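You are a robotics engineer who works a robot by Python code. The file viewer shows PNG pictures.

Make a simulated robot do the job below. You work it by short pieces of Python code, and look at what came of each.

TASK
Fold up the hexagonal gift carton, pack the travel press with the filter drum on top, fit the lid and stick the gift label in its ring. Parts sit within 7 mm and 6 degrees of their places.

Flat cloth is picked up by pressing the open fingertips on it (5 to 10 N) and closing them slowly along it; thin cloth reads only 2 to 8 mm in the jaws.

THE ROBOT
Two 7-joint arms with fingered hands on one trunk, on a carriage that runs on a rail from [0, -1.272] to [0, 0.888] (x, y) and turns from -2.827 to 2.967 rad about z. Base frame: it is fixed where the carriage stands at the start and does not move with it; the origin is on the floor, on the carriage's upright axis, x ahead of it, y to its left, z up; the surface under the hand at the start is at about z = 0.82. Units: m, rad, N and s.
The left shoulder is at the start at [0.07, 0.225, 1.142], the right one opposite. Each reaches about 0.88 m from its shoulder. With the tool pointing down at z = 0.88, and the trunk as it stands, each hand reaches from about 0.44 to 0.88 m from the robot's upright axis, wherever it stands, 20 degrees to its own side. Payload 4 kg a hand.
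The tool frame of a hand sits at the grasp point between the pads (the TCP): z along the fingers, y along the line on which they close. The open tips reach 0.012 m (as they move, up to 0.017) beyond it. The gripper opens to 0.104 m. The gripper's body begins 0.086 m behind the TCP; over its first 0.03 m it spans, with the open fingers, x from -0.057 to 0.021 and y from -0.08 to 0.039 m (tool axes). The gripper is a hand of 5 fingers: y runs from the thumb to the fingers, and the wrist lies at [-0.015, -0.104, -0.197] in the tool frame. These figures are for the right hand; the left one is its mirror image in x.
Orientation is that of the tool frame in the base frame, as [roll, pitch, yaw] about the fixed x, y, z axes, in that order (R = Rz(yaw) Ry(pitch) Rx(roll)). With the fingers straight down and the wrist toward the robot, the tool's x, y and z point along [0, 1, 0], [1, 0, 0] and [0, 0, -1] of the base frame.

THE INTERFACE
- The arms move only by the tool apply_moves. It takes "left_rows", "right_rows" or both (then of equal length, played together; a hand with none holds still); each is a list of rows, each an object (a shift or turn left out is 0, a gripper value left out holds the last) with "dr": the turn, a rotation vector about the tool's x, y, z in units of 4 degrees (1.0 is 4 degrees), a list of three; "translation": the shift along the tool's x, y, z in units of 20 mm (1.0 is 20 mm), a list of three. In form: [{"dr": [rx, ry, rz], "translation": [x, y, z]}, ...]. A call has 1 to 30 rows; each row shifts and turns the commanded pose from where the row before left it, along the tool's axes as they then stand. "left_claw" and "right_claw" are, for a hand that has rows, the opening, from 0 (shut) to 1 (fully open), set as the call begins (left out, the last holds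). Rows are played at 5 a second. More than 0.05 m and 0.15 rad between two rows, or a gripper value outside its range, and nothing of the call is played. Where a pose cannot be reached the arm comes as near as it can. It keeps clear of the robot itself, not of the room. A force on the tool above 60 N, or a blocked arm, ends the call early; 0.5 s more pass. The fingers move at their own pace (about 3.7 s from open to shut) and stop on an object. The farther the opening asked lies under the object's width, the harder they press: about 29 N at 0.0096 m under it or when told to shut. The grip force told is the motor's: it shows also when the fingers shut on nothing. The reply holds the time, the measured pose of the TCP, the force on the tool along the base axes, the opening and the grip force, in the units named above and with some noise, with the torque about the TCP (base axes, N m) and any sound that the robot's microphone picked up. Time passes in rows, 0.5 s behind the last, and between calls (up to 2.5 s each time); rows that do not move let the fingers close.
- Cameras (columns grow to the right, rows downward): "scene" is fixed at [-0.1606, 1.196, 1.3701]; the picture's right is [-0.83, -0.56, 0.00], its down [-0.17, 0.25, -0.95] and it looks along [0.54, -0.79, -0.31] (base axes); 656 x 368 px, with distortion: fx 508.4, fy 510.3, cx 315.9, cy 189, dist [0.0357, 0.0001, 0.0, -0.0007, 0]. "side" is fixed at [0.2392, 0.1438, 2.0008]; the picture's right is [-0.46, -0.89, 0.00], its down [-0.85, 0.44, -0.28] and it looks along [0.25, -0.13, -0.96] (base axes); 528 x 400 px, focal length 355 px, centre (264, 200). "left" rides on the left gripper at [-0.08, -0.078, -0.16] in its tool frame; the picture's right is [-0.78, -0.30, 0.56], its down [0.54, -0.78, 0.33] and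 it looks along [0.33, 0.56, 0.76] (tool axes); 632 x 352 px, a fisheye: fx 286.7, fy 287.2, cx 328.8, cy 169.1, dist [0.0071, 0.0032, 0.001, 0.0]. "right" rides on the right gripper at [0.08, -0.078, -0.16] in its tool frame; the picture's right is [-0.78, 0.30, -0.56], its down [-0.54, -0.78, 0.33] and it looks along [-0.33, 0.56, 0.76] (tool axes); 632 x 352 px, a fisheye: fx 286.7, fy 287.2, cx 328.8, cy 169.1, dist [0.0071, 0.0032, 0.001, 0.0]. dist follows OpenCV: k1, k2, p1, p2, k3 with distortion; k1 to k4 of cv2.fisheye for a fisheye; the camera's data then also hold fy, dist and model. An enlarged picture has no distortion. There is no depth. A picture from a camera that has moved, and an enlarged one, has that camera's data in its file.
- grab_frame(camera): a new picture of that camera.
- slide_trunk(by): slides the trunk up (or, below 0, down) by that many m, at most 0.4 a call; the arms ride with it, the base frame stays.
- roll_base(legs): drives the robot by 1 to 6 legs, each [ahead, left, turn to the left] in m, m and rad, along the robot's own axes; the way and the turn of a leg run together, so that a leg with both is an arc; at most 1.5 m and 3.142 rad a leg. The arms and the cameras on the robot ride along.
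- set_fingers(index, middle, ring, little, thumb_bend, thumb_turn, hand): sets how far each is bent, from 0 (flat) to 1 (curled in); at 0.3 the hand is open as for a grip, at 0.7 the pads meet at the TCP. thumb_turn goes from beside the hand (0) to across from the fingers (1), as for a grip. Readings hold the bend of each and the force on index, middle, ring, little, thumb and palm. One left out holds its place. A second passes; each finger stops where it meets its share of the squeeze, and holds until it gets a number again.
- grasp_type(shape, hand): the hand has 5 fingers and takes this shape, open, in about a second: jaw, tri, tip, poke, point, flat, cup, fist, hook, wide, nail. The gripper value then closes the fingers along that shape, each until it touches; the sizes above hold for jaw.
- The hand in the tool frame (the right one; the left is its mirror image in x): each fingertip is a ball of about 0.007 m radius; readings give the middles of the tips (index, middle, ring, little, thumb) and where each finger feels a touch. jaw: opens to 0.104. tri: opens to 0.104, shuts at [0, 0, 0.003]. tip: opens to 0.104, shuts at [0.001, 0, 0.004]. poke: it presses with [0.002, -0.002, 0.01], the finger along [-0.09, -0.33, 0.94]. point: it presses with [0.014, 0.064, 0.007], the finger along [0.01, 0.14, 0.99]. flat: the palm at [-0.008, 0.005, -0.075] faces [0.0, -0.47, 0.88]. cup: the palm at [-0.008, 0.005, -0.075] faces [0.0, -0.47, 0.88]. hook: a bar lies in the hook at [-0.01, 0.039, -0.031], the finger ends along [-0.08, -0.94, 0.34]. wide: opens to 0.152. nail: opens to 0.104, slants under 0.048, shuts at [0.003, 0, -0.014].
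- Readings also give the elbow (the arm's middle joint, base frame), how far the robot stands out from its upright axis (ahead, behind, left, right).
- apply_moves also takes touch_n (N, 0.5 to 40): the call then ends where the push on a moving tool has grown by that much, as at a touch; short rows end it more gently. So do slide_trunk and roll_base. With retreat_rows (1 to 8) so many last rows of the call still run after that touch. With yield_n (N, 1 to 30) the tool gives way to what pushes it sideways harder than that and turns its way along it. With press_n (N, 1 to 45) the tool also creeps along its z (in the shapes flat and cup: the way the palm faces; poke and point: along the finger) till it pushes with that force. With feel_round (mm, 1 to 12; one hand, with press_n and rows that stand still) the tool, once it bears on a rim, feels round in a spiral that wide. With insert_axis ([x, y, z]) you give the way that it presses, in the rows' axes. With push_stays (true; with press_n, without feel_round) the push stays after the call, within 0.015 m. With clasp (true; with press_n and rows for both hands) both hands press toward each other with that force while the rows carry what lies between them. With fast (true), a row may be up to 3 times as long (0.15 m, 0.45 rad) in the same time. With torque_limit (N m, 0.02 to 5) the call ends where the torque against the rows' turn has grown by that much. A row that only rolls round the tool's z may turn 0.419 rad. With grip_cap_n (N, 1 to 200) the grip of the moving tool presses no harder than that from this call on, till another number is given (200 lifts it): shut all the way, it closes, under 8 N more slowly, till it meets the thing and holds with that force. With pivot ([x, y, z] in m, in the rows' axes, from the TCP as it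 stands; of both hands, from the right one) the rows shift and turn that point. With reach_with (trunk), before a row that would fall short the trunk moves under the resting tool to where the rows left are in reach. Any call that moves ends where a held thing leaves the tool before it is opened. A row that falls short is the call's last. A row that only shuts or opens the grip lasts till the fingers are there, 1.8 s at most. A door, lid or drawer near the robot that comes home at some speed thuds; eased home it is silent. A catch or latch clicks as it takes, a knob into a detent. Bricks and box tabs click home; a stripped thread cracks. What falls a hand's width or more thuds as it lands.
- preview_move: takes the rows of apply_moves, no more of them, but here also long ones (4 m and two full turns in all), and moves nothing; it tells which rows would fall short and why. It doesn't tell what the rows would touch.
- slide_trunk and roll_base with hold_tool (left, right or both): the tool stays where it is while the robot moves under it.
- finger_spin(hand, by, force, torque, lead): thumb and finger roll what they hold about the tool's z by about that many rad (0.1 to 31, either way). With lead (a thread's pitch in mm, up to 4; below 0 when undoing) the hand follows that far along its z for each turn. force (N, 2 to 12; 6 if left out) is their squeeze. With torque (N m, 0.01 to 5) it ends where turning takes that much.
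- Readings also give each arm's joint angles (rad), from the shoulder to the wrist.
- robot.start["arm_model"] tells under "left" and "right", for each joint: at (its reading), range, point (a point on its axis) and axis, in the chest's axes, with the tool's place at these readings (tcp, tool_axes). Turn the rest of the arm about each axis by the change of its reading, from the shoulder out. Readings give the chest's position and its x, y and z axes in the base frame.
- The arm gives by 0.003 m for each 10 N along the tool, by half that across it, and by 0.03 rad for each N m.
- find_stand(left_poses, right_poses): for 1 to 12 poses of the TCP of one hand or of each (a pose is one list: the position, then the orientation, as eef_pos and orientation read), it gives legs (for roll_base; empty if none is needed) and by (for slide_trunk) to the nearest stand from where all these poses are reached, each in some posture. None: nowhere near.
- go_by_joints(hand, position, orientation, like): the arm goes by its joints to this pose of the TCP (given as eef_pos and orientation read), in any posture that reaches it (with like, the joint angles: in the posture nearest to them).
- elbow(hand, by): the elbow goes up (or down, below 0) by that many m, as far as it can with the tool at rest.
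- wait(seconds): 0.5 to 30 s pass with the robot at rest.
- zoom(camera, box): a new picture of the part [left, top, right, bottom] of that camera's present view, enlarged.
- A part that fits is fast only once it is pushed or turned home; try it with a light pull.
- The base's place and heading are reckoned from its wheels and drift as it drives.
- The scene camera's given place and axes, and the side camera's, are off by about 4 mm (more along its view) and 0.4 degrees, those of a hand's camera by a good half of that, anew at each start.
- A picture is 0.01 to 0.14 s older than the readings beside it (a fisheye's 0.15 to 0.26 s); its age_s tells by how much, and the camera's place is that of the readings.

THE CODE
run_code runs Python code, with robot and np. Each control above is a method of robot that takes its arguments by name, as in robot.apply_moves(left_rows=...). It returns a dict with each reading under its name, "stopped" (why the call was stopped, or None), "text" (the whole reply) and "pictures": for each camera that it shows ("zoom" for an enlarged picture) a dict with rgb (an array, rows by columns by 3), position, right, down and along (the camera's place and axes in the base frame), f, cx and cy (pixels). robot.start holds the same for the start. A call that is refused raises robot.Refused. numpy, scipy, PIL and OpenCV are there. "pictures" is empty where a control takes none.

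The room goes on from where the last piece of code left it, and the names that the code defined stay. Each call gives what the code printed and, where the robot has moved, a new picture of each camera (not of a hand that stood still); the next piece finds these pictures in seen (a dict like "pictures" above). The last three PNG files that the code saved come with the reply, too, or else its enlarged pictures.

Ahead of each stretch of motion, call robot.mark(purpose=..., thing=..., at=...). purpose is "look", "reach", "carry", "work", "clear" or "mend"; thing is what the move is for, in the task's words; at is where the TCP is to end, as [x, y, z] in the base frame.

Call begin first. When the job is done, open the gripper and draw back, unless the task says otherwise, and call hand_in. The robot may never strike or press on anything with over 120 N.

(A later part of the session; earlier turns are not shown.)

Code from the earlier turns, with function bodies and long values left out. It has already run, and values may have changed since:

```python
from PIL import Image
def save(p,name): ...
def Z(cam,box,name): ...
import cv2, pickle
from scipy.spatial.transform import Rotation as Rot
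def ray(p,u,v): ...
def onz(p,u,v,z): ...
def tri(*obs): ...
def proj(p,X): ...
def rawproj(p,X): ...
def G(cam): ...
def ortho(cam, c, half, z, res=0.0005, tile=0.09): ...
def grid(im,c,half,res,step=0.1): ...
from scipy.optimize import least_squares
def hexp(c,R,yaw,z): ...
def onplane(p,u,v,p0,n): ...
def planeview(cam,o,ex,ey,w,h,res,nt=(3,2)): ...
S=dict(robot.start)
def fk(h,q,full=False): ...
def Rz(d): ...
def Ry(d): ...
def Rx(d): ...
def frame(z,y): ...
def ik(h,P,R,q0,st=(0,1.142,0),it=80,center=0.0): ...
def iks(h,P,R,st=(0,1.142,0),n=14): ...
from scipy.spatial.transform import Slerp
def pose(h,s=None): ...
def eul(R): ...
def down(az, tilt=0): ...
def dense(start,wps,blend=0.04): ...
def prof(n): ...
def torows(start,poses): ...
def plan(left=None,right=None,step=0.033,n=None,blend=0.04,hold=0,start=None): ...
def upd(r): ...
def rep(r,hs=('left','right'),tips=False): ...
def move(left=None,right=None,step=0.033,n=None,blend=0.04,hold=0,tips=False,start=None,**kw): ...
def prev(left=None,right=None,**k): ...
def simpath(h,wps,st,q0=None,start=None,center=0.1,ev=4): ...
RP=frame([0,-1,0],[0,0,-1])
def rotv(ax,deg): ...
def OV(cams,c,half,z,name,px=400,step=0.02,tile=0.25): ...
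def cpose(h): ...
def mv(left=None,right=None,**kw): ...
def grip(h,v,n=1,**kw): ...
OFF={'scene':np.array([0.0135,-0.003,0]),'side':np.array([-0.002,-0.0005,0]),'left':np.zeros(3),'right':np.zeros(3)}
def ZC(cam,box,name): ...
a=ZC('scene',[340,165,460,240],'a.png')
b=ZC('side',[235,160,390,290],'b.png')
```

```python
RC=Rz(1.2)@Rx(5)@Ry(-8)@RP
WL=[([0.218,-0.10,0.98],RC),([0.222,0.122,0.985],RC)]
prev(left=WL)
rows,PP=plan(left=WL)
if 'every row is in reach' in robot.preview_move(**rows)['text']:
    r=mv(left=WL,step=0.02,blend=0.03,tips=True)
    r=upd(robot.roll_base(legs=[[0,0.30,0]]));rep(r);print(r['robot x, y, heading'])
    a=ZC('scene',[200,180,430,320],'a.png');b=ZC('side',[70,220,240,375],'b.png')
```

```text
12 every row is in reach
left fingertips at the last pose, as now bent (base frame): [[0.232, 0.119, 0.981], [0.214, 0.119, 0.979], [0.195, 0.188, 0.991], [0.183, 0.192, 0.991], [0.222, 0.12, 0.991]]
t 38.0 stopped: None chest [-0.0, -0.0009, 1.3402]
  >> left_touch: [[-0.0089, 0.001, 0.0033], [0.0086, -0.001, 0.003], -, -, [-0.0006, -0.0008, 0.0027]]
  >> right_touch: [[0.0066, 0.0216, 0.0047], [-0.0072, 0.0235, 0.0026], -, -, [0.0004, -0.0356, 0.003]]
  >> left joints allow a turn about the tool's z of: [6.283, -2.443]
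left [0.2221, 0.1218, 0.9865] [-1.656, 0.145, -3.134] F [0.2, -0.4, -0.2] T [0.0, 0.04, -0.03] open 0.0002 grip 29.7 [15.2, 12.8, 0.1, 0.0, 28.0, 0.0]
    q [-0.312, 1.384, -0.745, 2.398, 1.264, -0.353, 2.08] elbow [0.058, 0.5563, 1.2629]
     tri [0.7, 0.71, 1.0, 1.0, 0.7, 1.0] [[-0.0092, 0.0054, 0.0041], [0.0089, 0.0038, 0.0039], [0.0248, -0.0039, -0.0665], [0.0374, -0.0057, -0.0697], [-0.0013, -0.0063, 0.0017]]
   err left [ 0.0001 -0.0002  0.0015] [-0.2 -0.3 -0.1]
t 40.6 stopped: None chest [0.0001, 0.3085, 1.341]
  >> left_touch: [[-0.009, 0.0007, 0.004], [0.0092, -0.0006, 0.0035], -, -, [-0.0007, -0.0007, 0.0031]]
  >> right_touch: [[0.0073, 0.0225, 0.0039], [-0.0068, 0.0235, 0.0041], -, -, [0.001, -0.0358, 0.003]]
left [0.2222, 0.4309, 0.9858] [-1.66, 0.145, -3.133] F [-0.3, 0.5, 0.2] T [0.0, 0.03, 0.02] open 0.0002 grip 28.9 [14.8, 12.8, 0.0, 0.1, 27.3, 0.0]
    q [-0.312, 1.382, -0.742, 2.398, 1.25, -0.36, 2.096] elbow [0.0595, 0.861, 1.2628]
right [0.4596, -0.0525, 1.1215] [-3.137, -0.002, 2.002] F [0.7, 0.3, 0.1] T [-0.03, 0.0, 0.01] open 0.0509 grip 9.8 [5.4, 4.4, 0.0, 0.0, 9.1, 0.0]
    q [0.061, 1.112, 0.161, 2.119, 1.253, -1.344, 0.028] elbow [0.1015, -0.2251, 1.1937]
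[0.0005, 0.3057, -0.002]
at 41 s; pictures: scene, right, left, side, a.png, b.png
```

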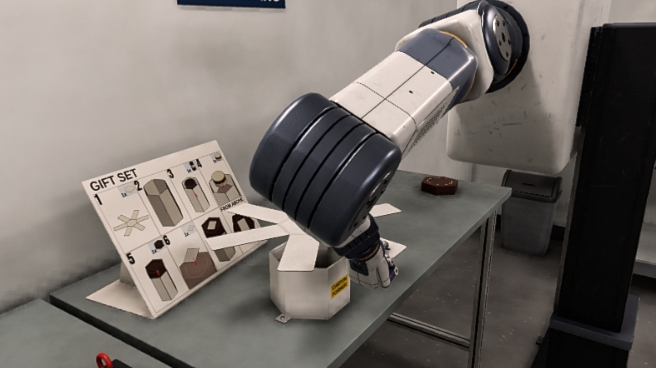

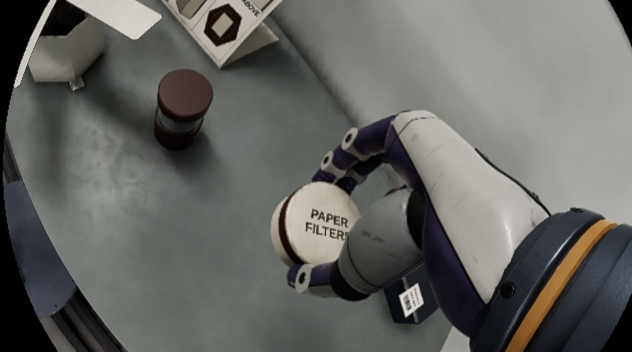

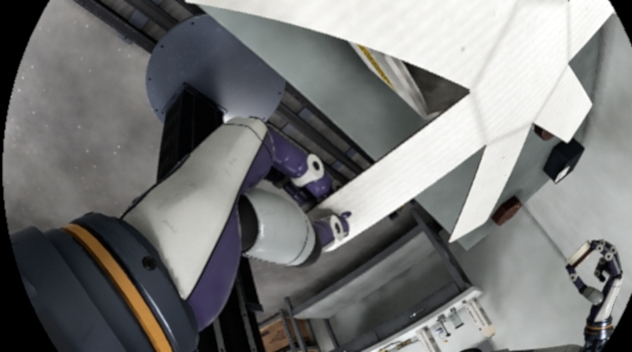

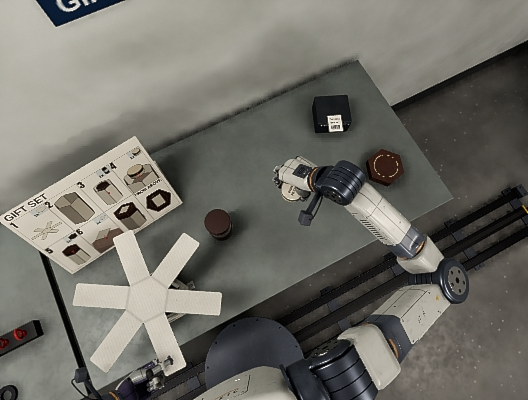

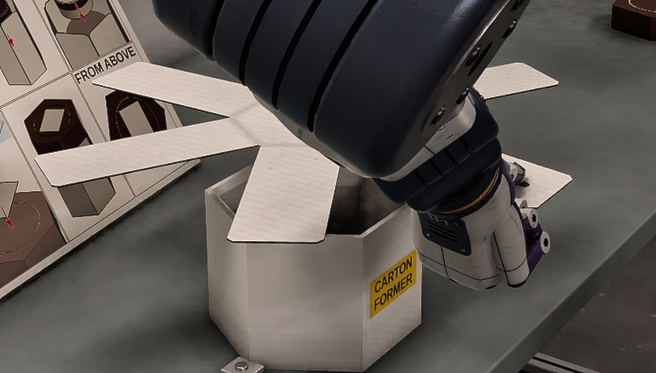

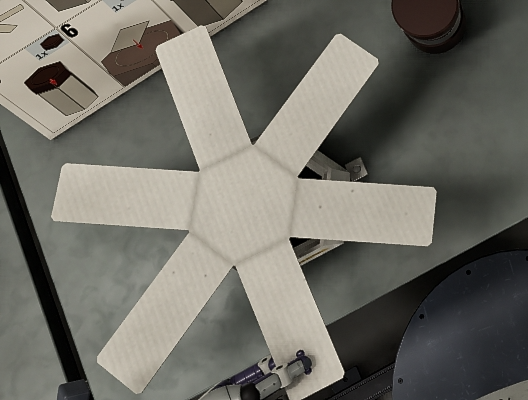

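```python
for n,s,t in (('tip0',(110,73),(181,35)),('tip60',(43,171),(57,192)),('tip120',(276,240),(118,378)),('tip240',(541,73),(434,216))):
    print(n,tri((a,*s),(b,*t)))
def hexfit(P):
    P=np.array(P);c=P.mean(0);d=P-c;an=np.arctan2(d[:,1],d[:,0])
    return c,np.linalg.norm(d[:,:2],axis=1).mean(),np.degrees(np.angle(np.exp(6j*(an-np.pi/6)).mean())/6)
for z in (0.995,1.0,1.005):
    print(hexfit([onz(b,u,v,z) for u,v in ((252,146),(297,178),(290,239),(234,265),(189,232),(197,171))]))
print('former', np.array([0.399,0.418,0.93])+OFF['side'])
```

```text
tip0 (array([0.6025, 0.4162, 0.9839]), [0.0012, 0.0012])
tip60 (array([0.5014, 0.5935, 0.9868]), [0.0007, 0.0007])
tip120 (array([0.299 , 0.5966, 0.993 ]), [0.0002, 0.0002])
tip240 (array([0.293 , 0.2464, 0.9967]), [0.0003, 0.0003])
(array([0.3965, 0.4202, 0.995 ]), np.float64(0.06148008106758105), np.float64(-1.0259388825272862))
(array([0.3957, 0.4189, 1.    ]), np.float64(0.06117445330327611), np.float64(-1.025938882527288))
(array([0.3949, 0.4175, 1.005 ]), np.float64(0.06086882553897118), np.float64(-1.0259388825273008))
former [0.397  0.4175 0.93  ]
at 41 s; pictures: none, as the robot has not moved
```

```python
p,R=pose('left');pc,_=cpose('left');print(p,pc)
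R2=Rz(0.9)@Ry(4.5)@R
robot.mark(purpose='carry',thing='hexagonal gift carton',at=[0.2225,0.4255,0.932])
r=move(left=[([0.2225,0.4255,0.96],Rz(0.9)@Ry(1)@R),([0.2225,0.4255,0.933],R2)],n=8,blend=0.01,tips=True)
im=ortho('side',(0.399,0.418),0.1,0.9315,res=0.00025,tile=0.25)
def drawhex(im,c0,half,res,c,R,yaw,col=(255,0,0)):
    P=hexp(c,R,np.radians(30+yaw),0);q=np.stack([(c0[1]+half-P[:,1])/res,(c0[0]+half-P[:,0])/res],1)
    cv2.polylines(im,[np.round(q*16).astype(np.int32)],True,col,1,cv2.LINE_AA,4);return im
drawhex(im,(0.399,0.418),0.1,0.00025,(0.399,0.4182),0.0615,-0.1);drawhex(im,(0.399,0.418),0.1,0.00025,(0.399,0.4182),0.0838,-0.1,(0,255,0))
Image.fromarray(im).save('a.png');b=ZC('scene',[200,200,430,330],'b.png')
```

```text
[0.2222 0.4309 0.9858] [0.2217 0.4287 0.9859]
t 42.5 stopped: None chest [0.0013, 0.3055, 1.3408]
  >> left_touch: [[-0.0096, 0.0017, 0.0034], [0.009, -0.001, 0.0039], -, -, [-0.0002, -0.0015, 0.003]]
  >> right_touch: [[0.0072, 0.0219, 0.0043], [-0.007, 0.0236, 0.0042], -, -, [0.0012, -0.0359, 0.0021]]
  >> left joints allow a turn about the tool's z of: [6.283, -2.443]
left [0.2223, 0.4236, 0.9317] [-1.661, 0.064, -3.116] F [0.0, -0.3, -0.4] T [0.01, 0.02, 0.0] open 0.0002 grip 29.0 [14.5, 13.2, 0.0, 0.1, 27.6, 0.1]
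    q [-0.265, 1.225, -0.805, 2.241, 1.333, -0.443, 1.988] elbow [0.0484, 0.8473, 1.2146]
     tri [0.7, 0.71, 1.0, 1.0, 0.7, 1.0] [[-0.0073, 0.0043, 0.0041], [0.0092, 0.003, 0.0042], [0.0248, -0.0039, -0.0665], [0.0374, -0.0057, -0.0697], [-0.0003, -0.0063, 0.003]]
   err left [-0.0002 -0.0019 -0.0013] [0.  0.1 0.1]
at 42 s; pictures: scene, left, side, a.png, b.png
```

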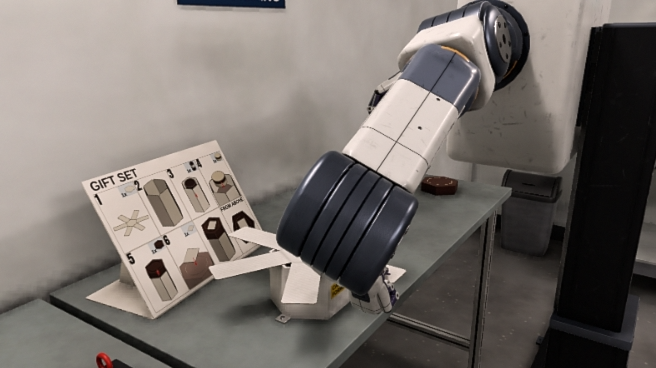

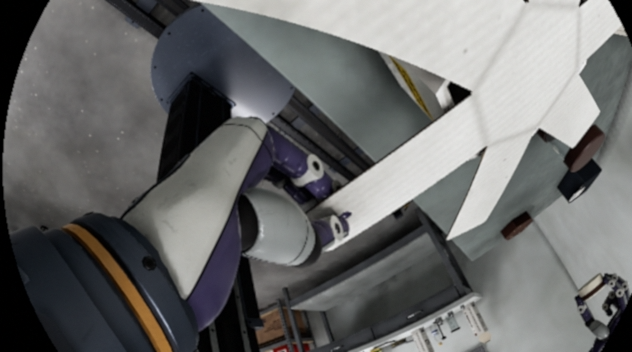

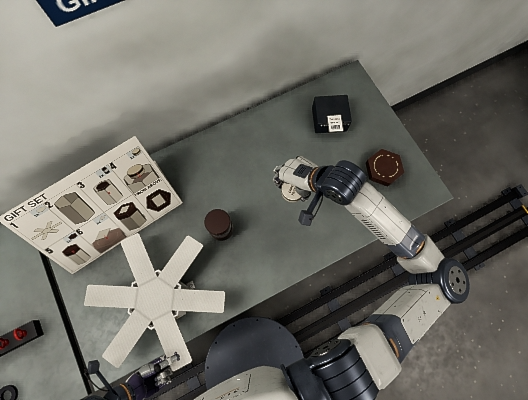

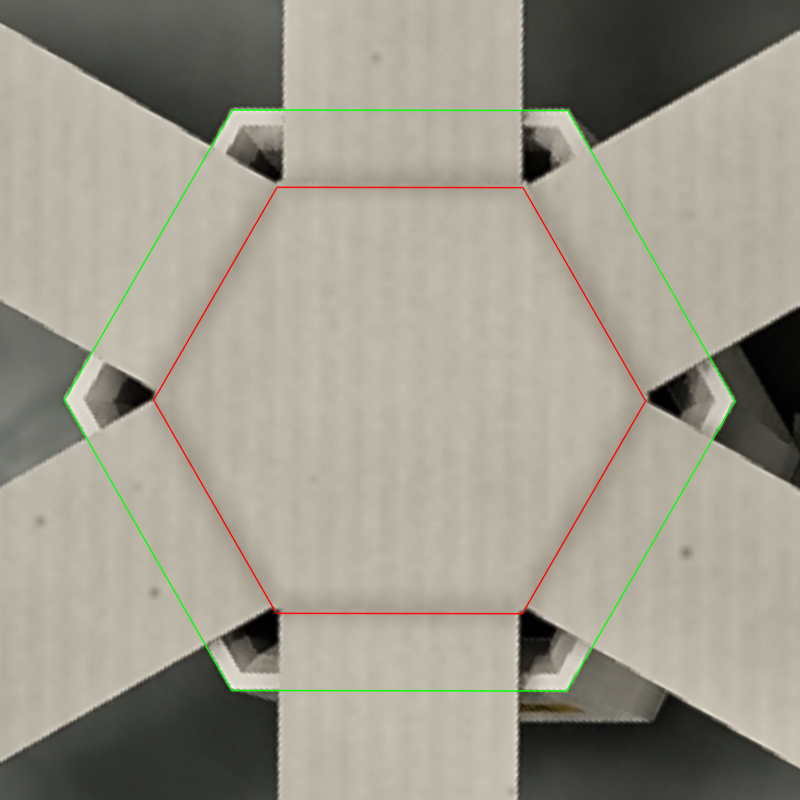

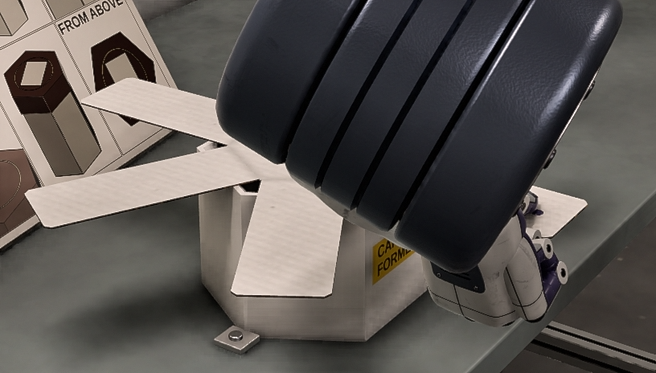

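```python
robot.mark(purpose='clear',thing='hexagonal gift carton',at=[0.212,0.485,0.934])
r=grip('left',0.33)
p,R=cpose('left')
RV=down(0,58)
sl=Slerp([0,1],Rot.from_matrix([R,RV]));print(Rot.from_matrix(RV@R.T).as_rotvec(degrees=True))
WL=[([0.212,0.492,0.937],R),([0.215,0.495,1.02],sl(0.05).as_matrix()),([0.335,0.408,1.06],RV)]
q=simpath('left',WL,(0.306,1.341,0))
prev(left=WL,blend=0.02)
im=ortho('side',(0.399,0.418),0.1,0.9315,res=0.0004,tile=0.25)
drawhex(im,(0.399,0.418),0.1,0.0004,(0.399,0.4182),0.0615,-0.1);Image.fromarray(im).save('a.png')
```

```text
t 44.0 stopped: None chest [0.0012, 0.3055, 1.3408]
  >> left_mean force: [-0.08, 0.07, -0.2]
  >> right_mean force: [0.04, 0.08, -0.18]
  >> right_touch: [[0.0064, 0.0221, 0.0035], [-0.0069, 0.0241, 0.0036], -, -, [0.0013, -0.0362, 0.0037]]
  >> left joints allow a turn about the tool's z of: [6.283, -2.443]
left [0.2225, 0.4235, 0.932] [-1.664, 0.067, -3.117] F [-0.1, -1.0, 0.0] T [0.06, -0.03, 0.02] open 0.0348 grip 0.1 [0.0, 0.0, 0.0, 0.0, 0.0, 0.0]
    q [-0.265, 1.227, -0.805, 2.243, 1.33, -0.443, 1.99] elbow [0.0484, 0.8473, 1.2146]
     tri [0.57, 0.57, 0.95, 0.97, 0.57, 1.0] [[-0.0094, 0.0242, 0.004], [0.0092, 0.0232, 0.0038], [0.0245, -0.0067, -0.0559], [0.0354, -0.0082, -0.0619], [0.0003, -0.0255, 0.0027]]
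[ 24.098  -17.6662 -88.6789]
[0.22 0.42 0.93] [-0.26  1.23 -0.81  2.24  1.32 -0.44  2.  ] e0.000 m0.27 [0.05 0.85 1.21]
[0.21 0.49 0.98] [-0.29  1.62 -0.82  2.31  2.14 -0.3   1.28] e0.000 m0.20 [0.08 0.87 1.34]
[0.24 0.48 1.03] [-0.1   1.53 -0.61  2.36  1.8  -0.76  1.62] e0.000 m0.15 [0.08 0.87 1.31]
[0.27 0.46 1.04] [ 0.33  1.12 -0.68  2.26  1.62 -1.42  1.64] e0.000 m0.25 [0.14 0.83 1.19]
[0.3  0.43 1.05] [ 0.82  0.88 -1.05  2.12  1.6  -1.66  1.51] e0.000 m0.35 [0.24 0.78 1.19]
[0.34 0.41 1.06] [ 1.24  0.66 -1.45  1.96  1.65 -1.69  1.3 ] e0.000 m0.31 [0.34 0.72 1.25]
20 every row is in reach
left fingertips at the last pose, as now bent (base frame): [[0.344, 0.398, 1.038], [0.344, 0.416, 1.038], [0.379, 0.432, 1.096], [0.383, 0.443, 1.1], [0.319, 0.408, 1.081]]
at 44 s; pictures: scene, left, side, a.png
```

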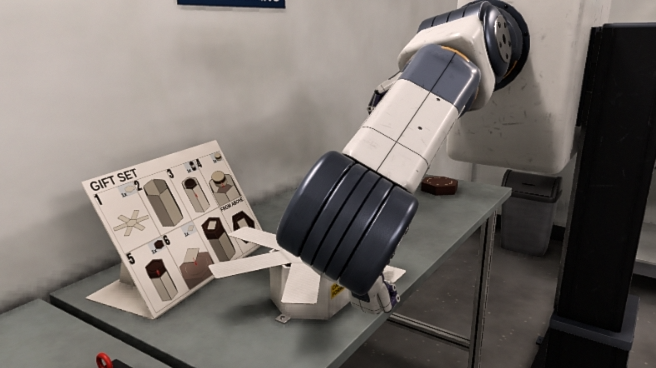

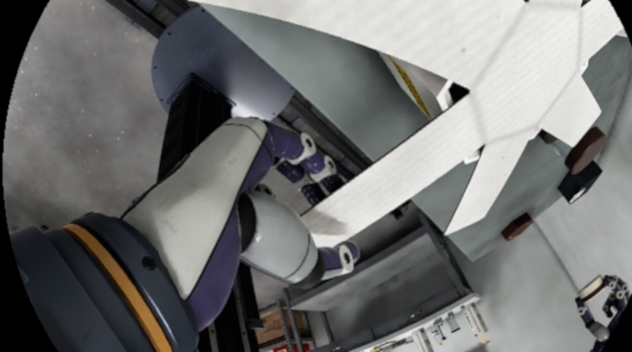

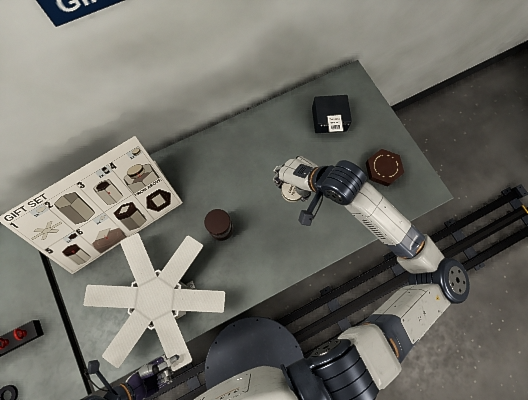

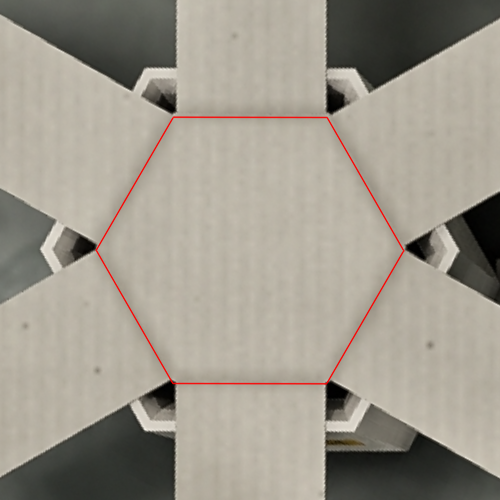

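```python
robot.mark(purpose='reach',thing='hexagonal gift carton',at=[0.335,0.408,1.02])
r=mv(left=WL,blend=0.02)
r=upd(robot.set_fingers(index=0.05,middle=0.05,ring=0.05,little=0.05,thumb_bend=0.0,thumb_turn=1.0,hand='left'));rep(r,['left'],True)
b=ZC('scene',[220,60,420,330],'b.png')
```

```text
t 48.5 stopped: None chest [0.0001, 0.3057, 1.34]
  >> right_touch: [[0.0071, 0.0223, 0.0032], [-0.0081, 0.0235, 0.0038], -, -, [0.0006, -0.0358, 0.0031]]
  >> left joints allow a turn about the tool's z of: [2.793, -2.094]
left [0.3347, 0.4086, 1.0588] [-2.123, 0.003, 1.571] F [0.1, 0.7, -0.4] T [0.03, -0.01, -0.01] open 0.0348 grip 0.0 [0.0, 0.0, 0.0, 0.0, 0.1, 0.0]
    q [1.056, 0.625, -1.223, 1.953, 1.56, -1.855, 1.306] elbow [0.3233, 0.7144, 1.2024]
   err left [-0.0003  0.0006 -0.0012] [-0.2  0.4  0. ]
t 49.8 stopped: None chest [0.0001, 0.3056, 1.3401]
  >> left_mean force: [-0.1, 0.04, -0.11]
  >> right_mean force: [-0.11, 0.17, -0.56]
  >> right_touch: [[0.0071, 0.023, 0.0044], [-0.0078, 0.023, 0.0026], -, -, [0.0007, -0.0359, 0.0031]]
left [0.3348, 0.4085, 1.059] [-2.123, 0.005, 1.575] F [0.0, 0.3, -0.7] T [-0.02, 0.0, 0.0] open 0.1459 grip 0.0 [0.0, 0.0, 0.1, 0.0, 0.0, 0.1]
    q [1.054, 0.627, -1.222, 1.955, 1.56, -1.854, 1.307] elbow [0.3233, 0.7144, 1.2024]
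     fingers [0.13, 0.15, 0.76, 0.78, 0.04, 0.95] [[-0.0105, 0.0823, -0.0107], [0.0115, 0.0847, -0.0039], [0.0273, 0.0088, -0.0238], [0.0386, 0.004, -0.0352], [-0.0026, -0.0779, -0.0071]]
at 50 s; pictures: scene, left, side, b.png
```

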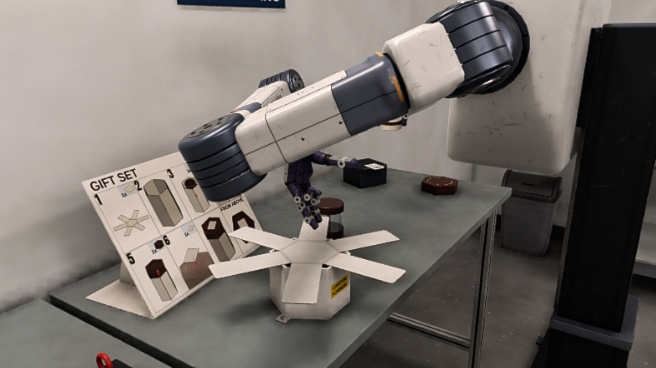

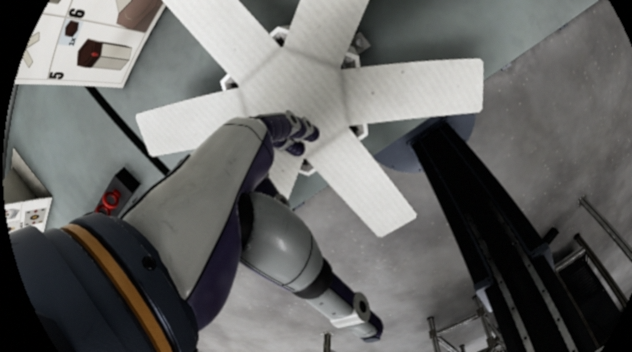

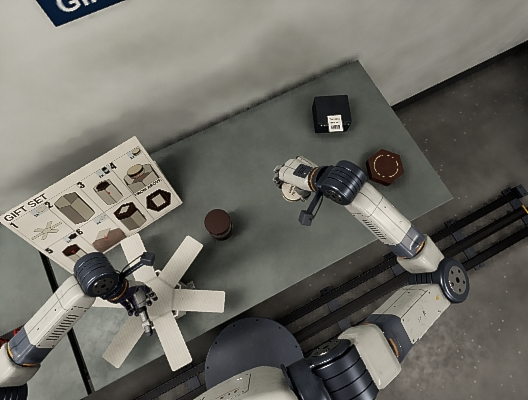

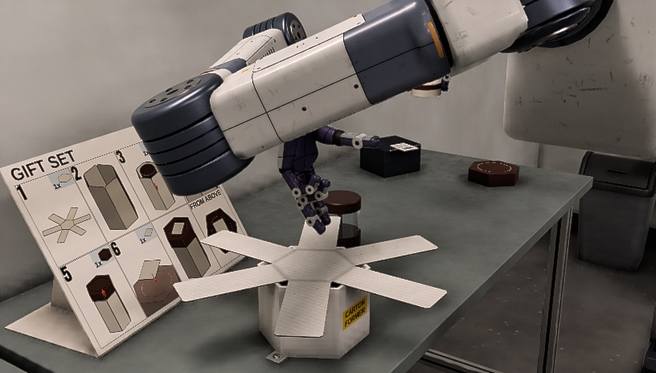

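```python
r=upd(robot.wait(seconds=1.0));rep(r,['left'],True)
p,R=pose('left');T=p+np.array(S['left_fingertips'])@R.T;print(T)
print('MCP mid',p+R@[0.009,0.033,-0.083],'thumb base',p+R@[0,-0.029,-0.09])
def sideview(cam,c,name,az=0,half=0.13,res=0.0004):
    e=-Rz(az)[:,0];c=np.array(c)
    im=planeview(cam,c-e*half+[0,0,half],e,[0,0,-1],2*half,2*half,res,(1,1))
    for k in np.arange(-0.12,0.121,0.02):
        for zz in np.arange(np.ceil((c[2]-half)/0.02)*0.02,c[2]+half,0.02):
            v=int((c[2]+half-zz)/res);cv2.drawMarker(im,(int((half+k)/res),v),(255,255,0) if abs(k)>1e-6 else (255,0,0),0,4);cv2.putText(im,'%.2f'%zz,(0,v-2),0,0.35,(255,255,0),1)
    Image.fromarray(im).save(name)
sideview('scene',[0.397,0.4175,1.05],'b.png')
OV(['left'],(0.397,0.4175),0.1,0.9315,'a.png',px=600)
```

```text
t 50.8 stopped: None chest [0.0001, 0.3056, 1.3401]
  >> left_mean force: [0.3, 0.12, -0.06]
  >> right_mean force: [0.04, 0.03, -0.27]
  >> right_touch: [[0.0073, 0.0221, 0.0041], [-0.0076, 0.0226, 0.003], -, -, [-0.0004, -0.0362, 0.0031]]
left [0.3348, 0.4085, 1.059] [-2.123, 0.004, 1.574] F [0.2, -0.5, 0.1] T [-0.01, -0.04, -0.03] open 0.1564 grip 0.0 [0.1, 0.1, 0.0, 0.1, 0.0, 0.1]
    q [1.054, 0.627, -1.222, 1.955, 1.56, -1.854, 1.307] elbow [0.3233, 0.7144, 1.2024]
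     fingers [0.03, 0.05, 0.4, 0.5, 0.0, 0.96] [[-0.0111, 0.0925, -0.0189], [0.0116, 0.1006, -0.0126], [0.029, 0.0499, -0.0123], [0.044, 0.0384, -0.0246], [-0.0026, -0.0779, -0.0071]]
[[0.3994 0.3973 0.9902]
 [0.3983 0.42   0.9799]
 [0.3714 0.4375 1.0229]
 [0.3757 0.4526 1.039 ]
 [0.3    0.4061 1.1291]]
MCP mid [0.4227 0.4178 1.0744] thumb base [0.3962 0.409  1.1309]
at 51 s; pictures: scene, left, side, b.png, a.png
```

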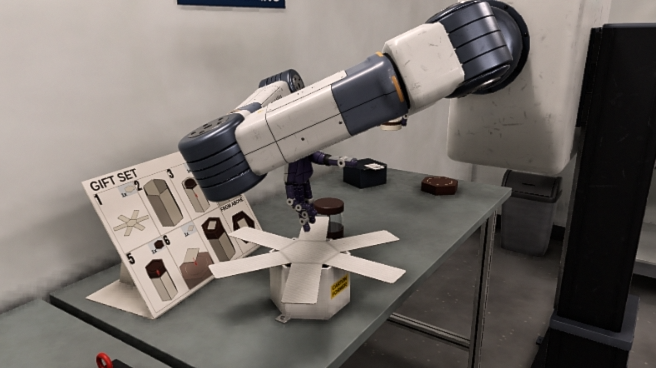

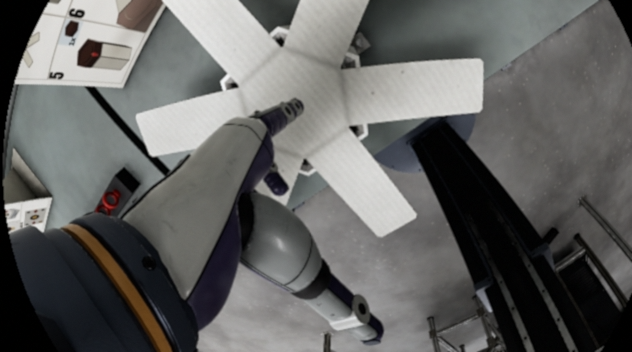

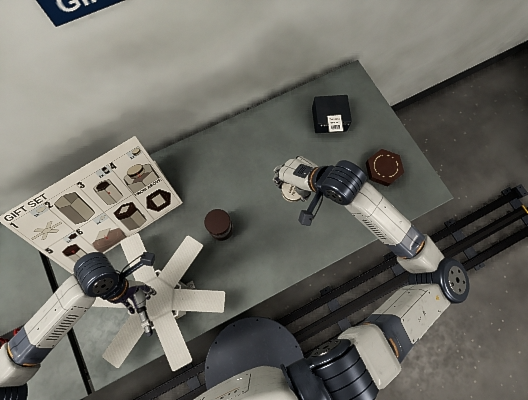

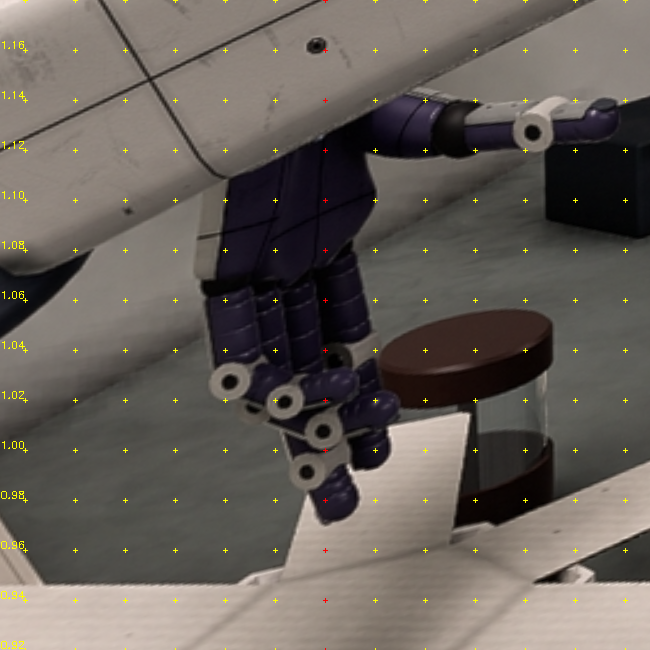

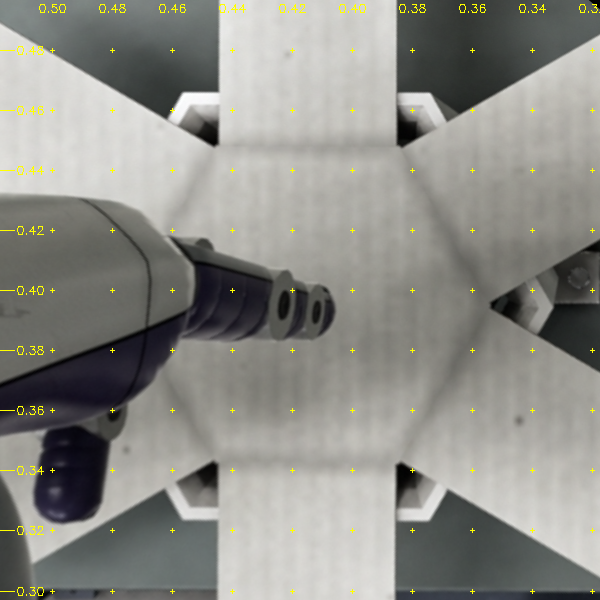

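```python
RV=Rx(2)@down(0,62);TIP=np.array([0.0116,0.1006,-0.0126])
def pushpose(zb,x=0.396,y=0.4145): return (np.array([x,y,zb+0.008])-RV@TIP,RV)
r=mv(left=[pushpose(0.937)],n=5,tips=True)
robot.mark(purpose='work',thing='hexagonal gift carton',at=pushpose(0.83)[0].tolist())
r=mv(left=[pushpose(0.915)],n=6,touch_n=35,tips=True)
b=ZC('scene',[200,150,430,330],'b.png')
```

```text
t 52.4 stopped: None chest [0.0006, 0.3063, 1.3397]
  >> right_touch: [[0.0075, 0.0216, 0.0037], [-0.0081, 0.0231, 0.0024], -, -, [-0.0002, -0.0364, 0.0029]]
  >> left joints allow a turn about the tool's z of: [2.618, -1.92]
left [0.3373, 0.4009, 1.0278] [-2.063, -0.032, 1.568] F [0.1, -0.3, -0.2] T [0.0, 0.04, 0.0] open 0.1564 grip 0.1 [0.1, 0.0, 0.1, 0.0, 0.0, 0.0]
    q [1.112, 0.588, -1.393, 1.847, 1.585, -1.761, 1.269] elbow [0.337, 0.7037, 1.2148]
     fingers [0.03, 0.05, 0.18, 0.25, 0.03, 0.96] [[-0.0111, 0.0925, -0.0189], [0.0116, 0.1006, -0.0126], [0.0299, 0.0765, -0.0108], [0.0486, 0.0621, -0.026], [-0.0026, -0.0779, -0.0071]]
   err left [-0.0003  0.0009  0.0003] [-0.2 -0.2 -0.2]
t 54.1 stopped: None chest [0.0004, 0.3061, 1.3397]
  >> left_touch: [-, [0.006, 0.1054, -0.0088], -, -, -]
  >> right_touch: [[0.0071, 0.0221, 0.0045], [-0.0074, 0.0225, 0.0033], -, -, [0.0001, -0.036, 0.0029]]
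  >> left joints allow a turn about the tool's z of: [2.618, -1.92]
left [0.3374, 0.3994, 1.0066] [-2.072, -0.04, 1.569] F [1.8, 0.0, 5.8] T [0.05, -0.47, 0.0] open 0.1564 grip 2.6 [0.0, 5.6, 0.0, 0.0, 0.1, 0.0]
    q [1.086, 0.579, -1.414, 1.826, 1.538, -1.737, 1.255] elbow [0.3307, 0.702, 1.2061]
     fingers [0.03, 0.06, 0.05, 0.05, 0.03, 0.96] [[-0.0111, 0.0925, -0.0189], [0.01, 0.0981, -0.0107], [0.0302, 0.0931, -0.0193], [0.0507, 0.0736, -0.0319], [-0.0026, -0.0779, -0.0071]]
   err left [-0.0002 -0.0006  0.0011] [ 0.3 -0.7 -0.1]
at 54 s; pictures: scene, left, side, b.png
```

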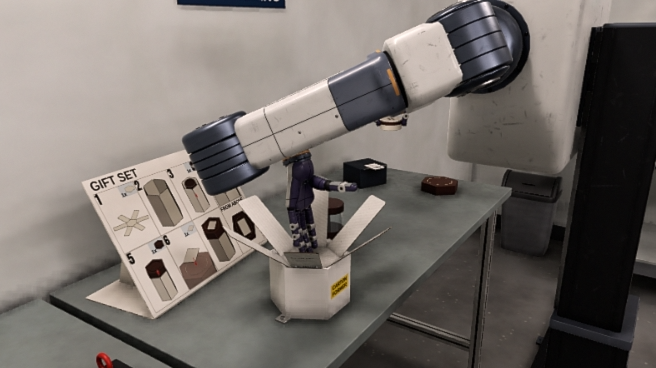

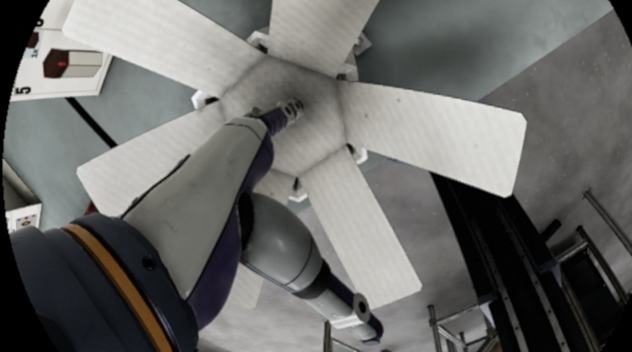

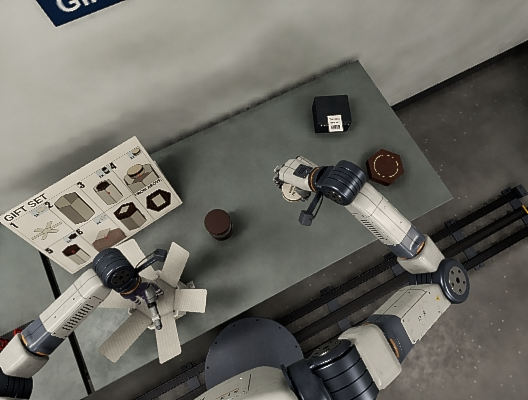

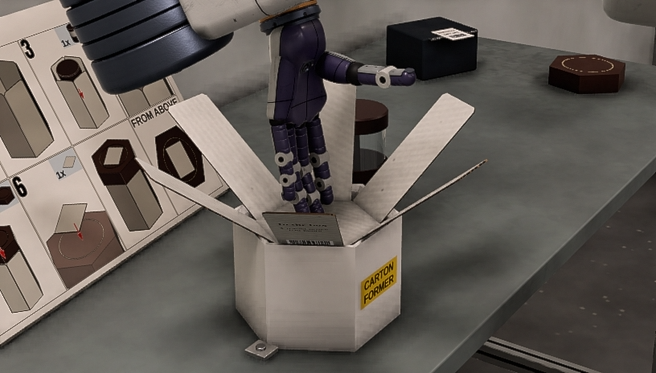

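```python
a=ZC('left',[170,10,400,220],'a.png')
b=ZC('side',[90,235,220,370],'b.png')
```

```text
at 54 s; pictures: a.png, b.png
```

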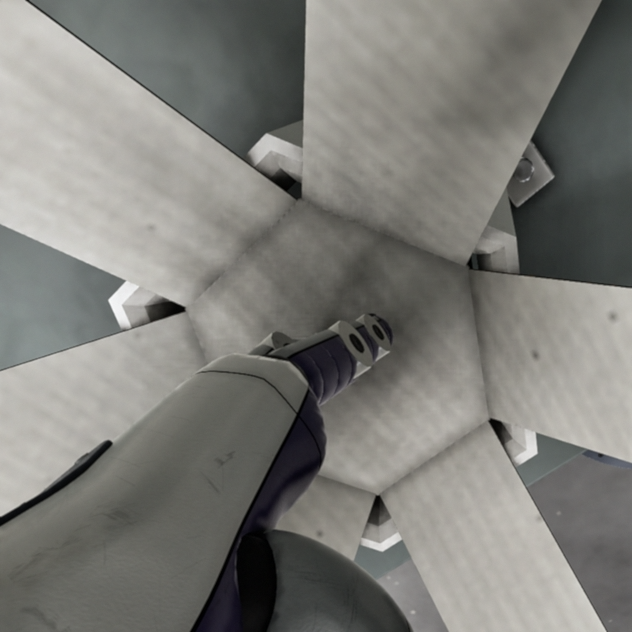

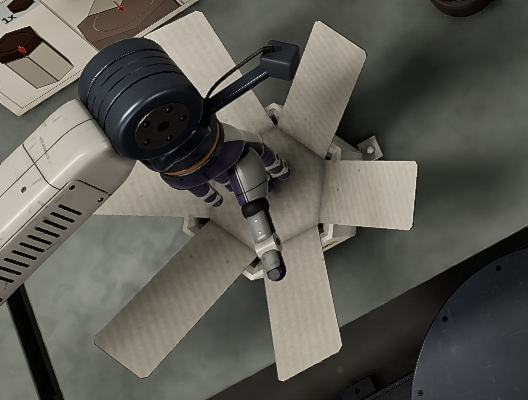

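```python
def pnp(p,pts,angs,Rr,x0):
    M=np.array([[Rr*np.cos(np.radians(t)),Rr*np.sin(np.radians(t)),0] for t in angs])
    def f(v): return (proj(p,v[:3]+Rot.from_rotvec(v[3:]).apply(M))-np.array(pts)).ravel()
    s=least_squares(f,np.r_[x0,0,0,0]);return s.x[:3].round(4),np.degrees(s.x[3:]).round(1),np.abs(s.fun).max().round(1)
print('base',pnp(a,[(186,310),(302,198),(468,266),(491,418),(379,494)],[30,-30,-90,-150,150],0.0612,[0.396,0.415,0.917]))
print('former',pnp(a,[(109,300),(268,132),(516,237),(536,459),(380,551)],[30,-30,-90,-150,150],0.0838,[0.396,0.415,0.93]))
p,R=pose('left');print(p+np.array(S['left_fingertips'])@R.T)
```

```text
base (array([0.3948, 0.4145, 0.9166]), array([ 0.9, -0.8, -0.2]), np.float64(1.2))
former (array([0.3949, 0.4176, 0.927 ]), array([-0.8,  0.4, -0.5]), np.float64(2.6))
[[0.3984 0.3911 0.9342]
 [0.3939 0.4125 0.9262]
 [0.3991 0.4324 0.9355]
 [0.4008 0.4519 0.9594]
 [0.3062 0.394  1.0782]]
at 54 s; pictures: none, as the robot has not moved
```

```python
RV=Rx(3.5)@down(0,60.5)
r=mv(left=[pushpose(0.905,0.398,0.4175),pushpose(0.872,0.398,0.418)],n=9,blend=0.005,touch_n=20,tips=True)
p,R=pose('left');print(p+np.array(S['left_fingertips'])@R.T)
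b=ZC('scene',[250,170,380,280],'b.png');a=ZC('side',[115,260,195,340],'a.png')
```

```text
t 56.8 stopped: None chest [0.0004, 0.3062, 1.3397]
  >> left_touch: [-, [0.0061, 0.1115, -0.0165], -, -, -]
  >> right_touch: [[0.0063, 0.0219, 0.0042], [-0.0069, 0.0228, 0.004], -, -, [0.0006, -0.0356, 0.0028]]
  >> left joints allow a turn about the tool's z of: [2.443, -1.745]
left [0.3382, 0.4011, 0.961] [-2.072, -0.062, 1.564] F [1.1, 0.1, 0.7] T [0.03, -0.05, -0.01] open 0.1564 grip 0.6 [0.0, 1.2, 0.0, 0.0, 0.0, 0.0]
    q [1.028, 0.553, -1.461, 1.751, 1.459, -1.688, 1.208] elbow [0.3268, 0.6945, 1.1881]
     fingers [0.03, 0.02, 0.05, 0.03, 0.03, 0.96] [[-0.0111, 0.0925, -0.0189], [0.0107, 0.1036, -0.018], [0.0302, 0.0931, -0.0193], [0.051, 0.0728, -0.0336], [-0.0026, -0.0779, -0.0071]]
   err left [ 0.0007 -0.0004  0.0005] [ 0.1  0.8 -0.3]
[[0.3992 0.3941 0.8884]
 [0.4039 0.4164 0.8796]
 [0.4001 0.4353 0.8906]
 [0.403  0.4545 0.9165]
 [0.307  0.3943 1.0324]]
at 57 s; pictures: scene, left, side, b.png, a.png
```

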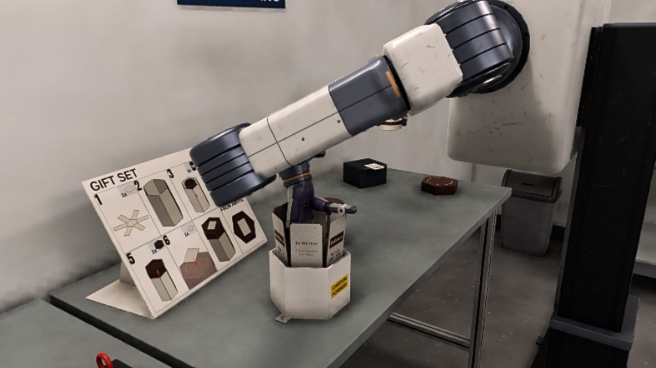

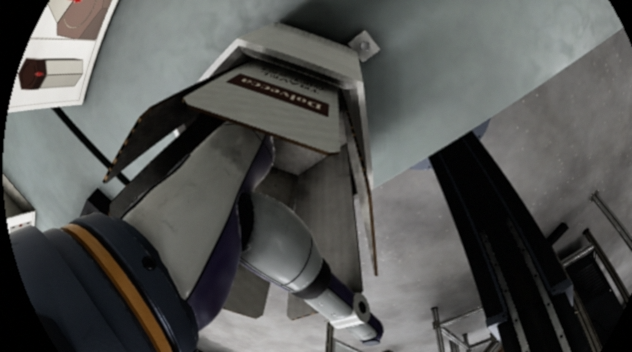

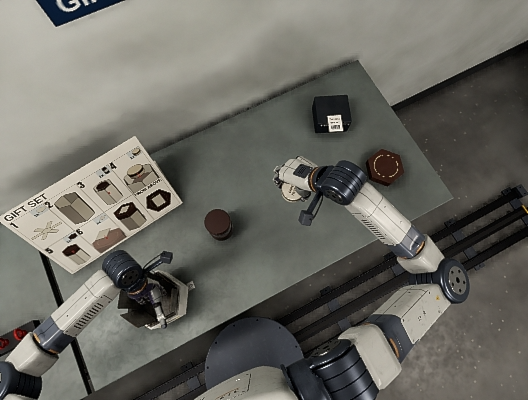

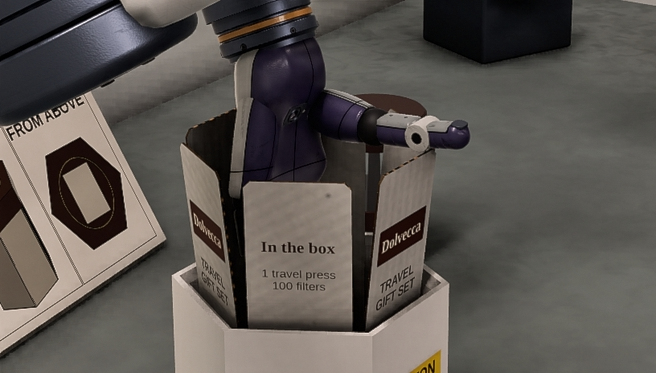

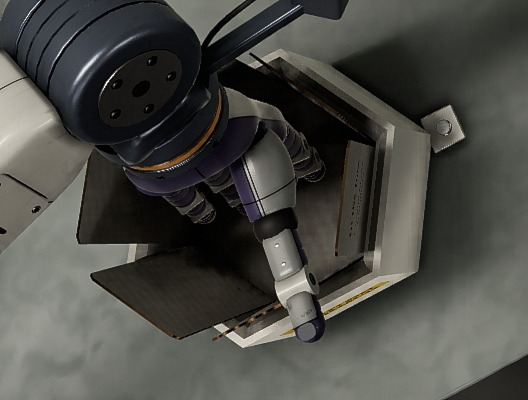

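```python
r=mv(left=[pushpose(0.86,0.396,0.418),pushpose(0.822,0.396,0.418)],n=10,blend=0.003,touch_n=6,tips=True)
p,R=pose('left');print(p+np.array(S['left_fingertips'])@R.T)
b=ZC('scene',[250,190,380,300],'b.png');a=ZC('side',[115,260,195,340],'a.png')
```

```text
t 58.3 stopped: stopped in row 5 (left hand): the force on the tool changed by as much as was asked; the commanded pose now lies on the row's line, as far along as the tool got chest [0.0004, 0.3063, 1.3396]
  >> right_touch: [[0.0068, 0.0219, 0.0034], [-0.0066, 0.0233, 0.0034], -, -, [0.0005, -0.0358, 0.0025]]
  >> left joints allow a turn about the tool's z of: [2.443, -1.92]
  >> stopped in row 5 (left hand): the force on the tool changed by as much as was asked; the commanded pose now lies on the row's line, as far along as the tool got
left [0.3366, 0.4012, 0.9516] [-2.09, -0.062, 1.577] F [0.2, -0.7, 1.1] T [0.01, -0.05, 0.0] open 0.155 grip 0.3 [0.0, 0.2, 0.0, 0.0, 0.0, 0.1]
    q [1.011, 0.56, -1.466, 1.756, 1.429, -1.665, 1.216] elbow [0.3225, 0.6945, 1.1878]
     fingers [0.03, 0.01, 0.05, 0.03, 0.11, 1.0] [[-0.0111, 0.0925, -0.0189], [0.009, 0.1047, -0.0188], [0.0302, 0.0931, -0.0193], [0.052, 0.0741, -0.0333], [-0.0014, -0.0774, -0.0058]]
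   err left [ 0.0011 -0.0003  0.0411] [ 0.1 -0.2  0.3]
[[0.3989 0.3949 0.8801]
 [0.4048 0.4157 0.8707]
 [0.3993 0.4361 0.8824]
 [0.4019 0.4565 0.9071]
 [0.3033 0.3953 1.0215]]
at 58 s; pictures: scene, left, side, b.png, a.png
```

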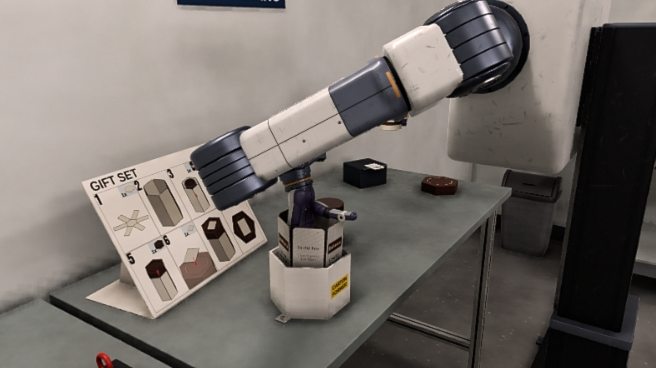

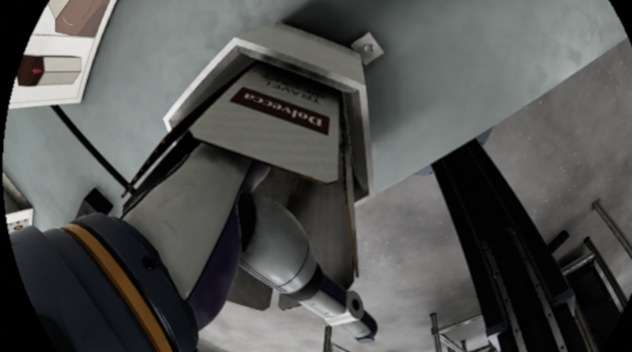

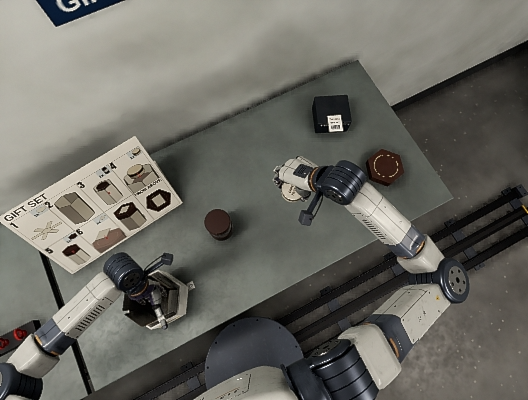

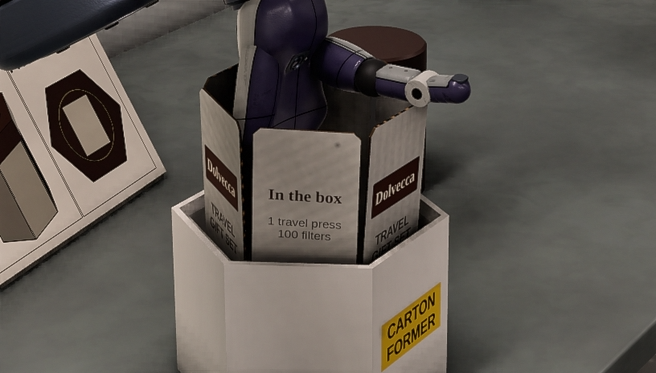

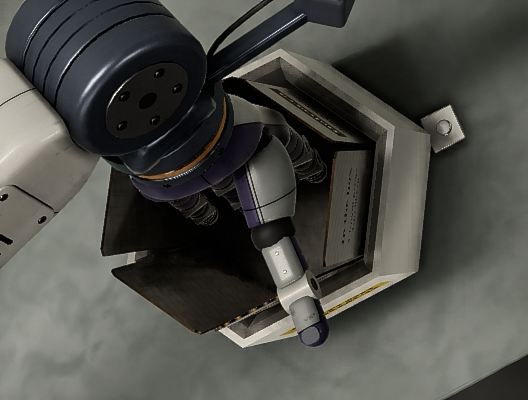

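```python
b=ZC('scene',[272,192,362,245],'b.png');a=ZC('side',[126,273,182,333],'a.png');c=ZC('left',[200,130,420,345],'c.png')
```

```text
at 58 s; pictures: b.png, a.png, c.png
```

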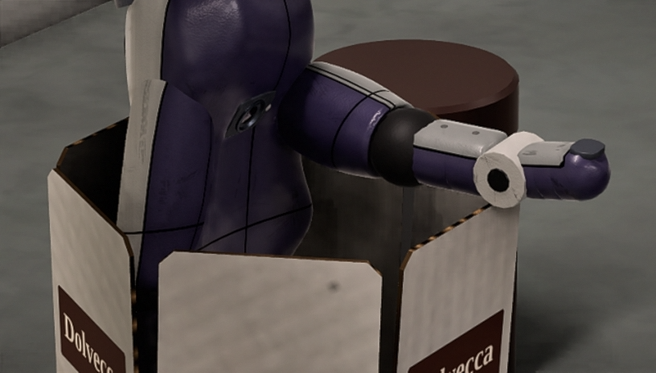

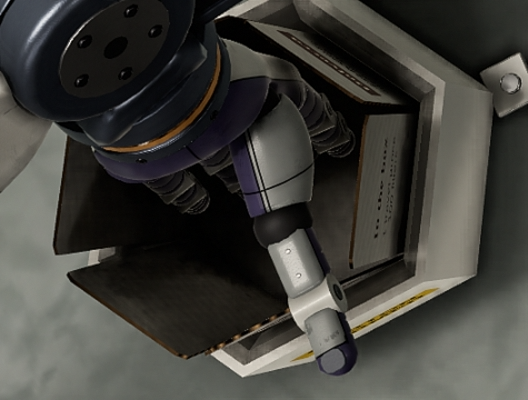

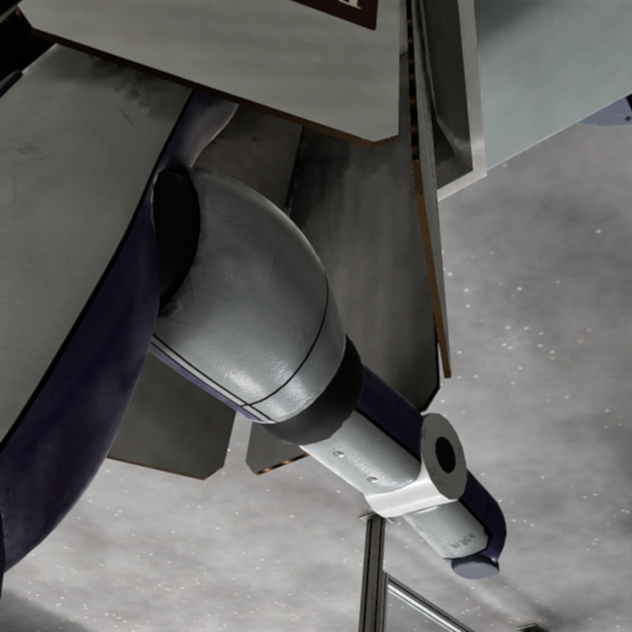

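```python
C0=np.array([0.397,0.4175])
for n,s,t in ((120,(175,251),(67,276)),(120,(368,262),(184,358)),(60,(124,236),(54,250)),(180,(414,250),(202,353)),(180,(513,170),(314,301)),(180,(407,146),(281,226))):
    X,e=tri((b,*s),(a,*t));print(n,X,e,'radial',(X[:2]-C0)@Rz(n)[:2,0],'tang',(X[:2]-C0)@Rz(n)[:2,1])
for n,t in ((240,(364,119)),(240,(351,263)),(300,(358,102))):
    X=onz(a,*t,1.01);print(n,X,'radial',(X[:2]-C0)@Rz(n)[:2,0],'tang',(X[:2]-C0)@Rz(n)[:2,1])
```

```text
120 [0.3848 0.4833 1.0091] [0.0013, 0.0013] radial 0.06307008522896809 tang -0.02238256603973993
120 [0.3376 0.4561 1.0067] [0.002, 0.002] radial 0.06312067725848847 tang 0.03208922019625639
60 [0.3981 0.485  1.0103] [0.0007, 0.0007] radial 0.05904321925288842 tang 0.032832462275674976
180 [0.333  0.4467 1.0089] [0.0013, 0.0013] radial 0.06399695565619246 tang -0.02922037876417271
180 [0.3307 0.3984 1.0166] [0.0003, 0.0003] radial 0.06628672674254976 tang 0.019120263279744372
180 [0.3638 0.3994 1.0167] [0.0007, 0.0007] radial 0.03322496271953557 tang 0.01812274136041037
240 [0.3869 0.3549 1.01  ] radial 0.059273922522472024 tang 0.022615839355331624
240 [0.338  0.3815 1.01  ] radial 0.06064921311926158 tang -0.03305976037572861
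300 [0.3942 0.3544 1.01  ] radial 0.05329612994058512 tang -0.03395035966706901
at 58 s; pictures: none, as the robot has not moved
```

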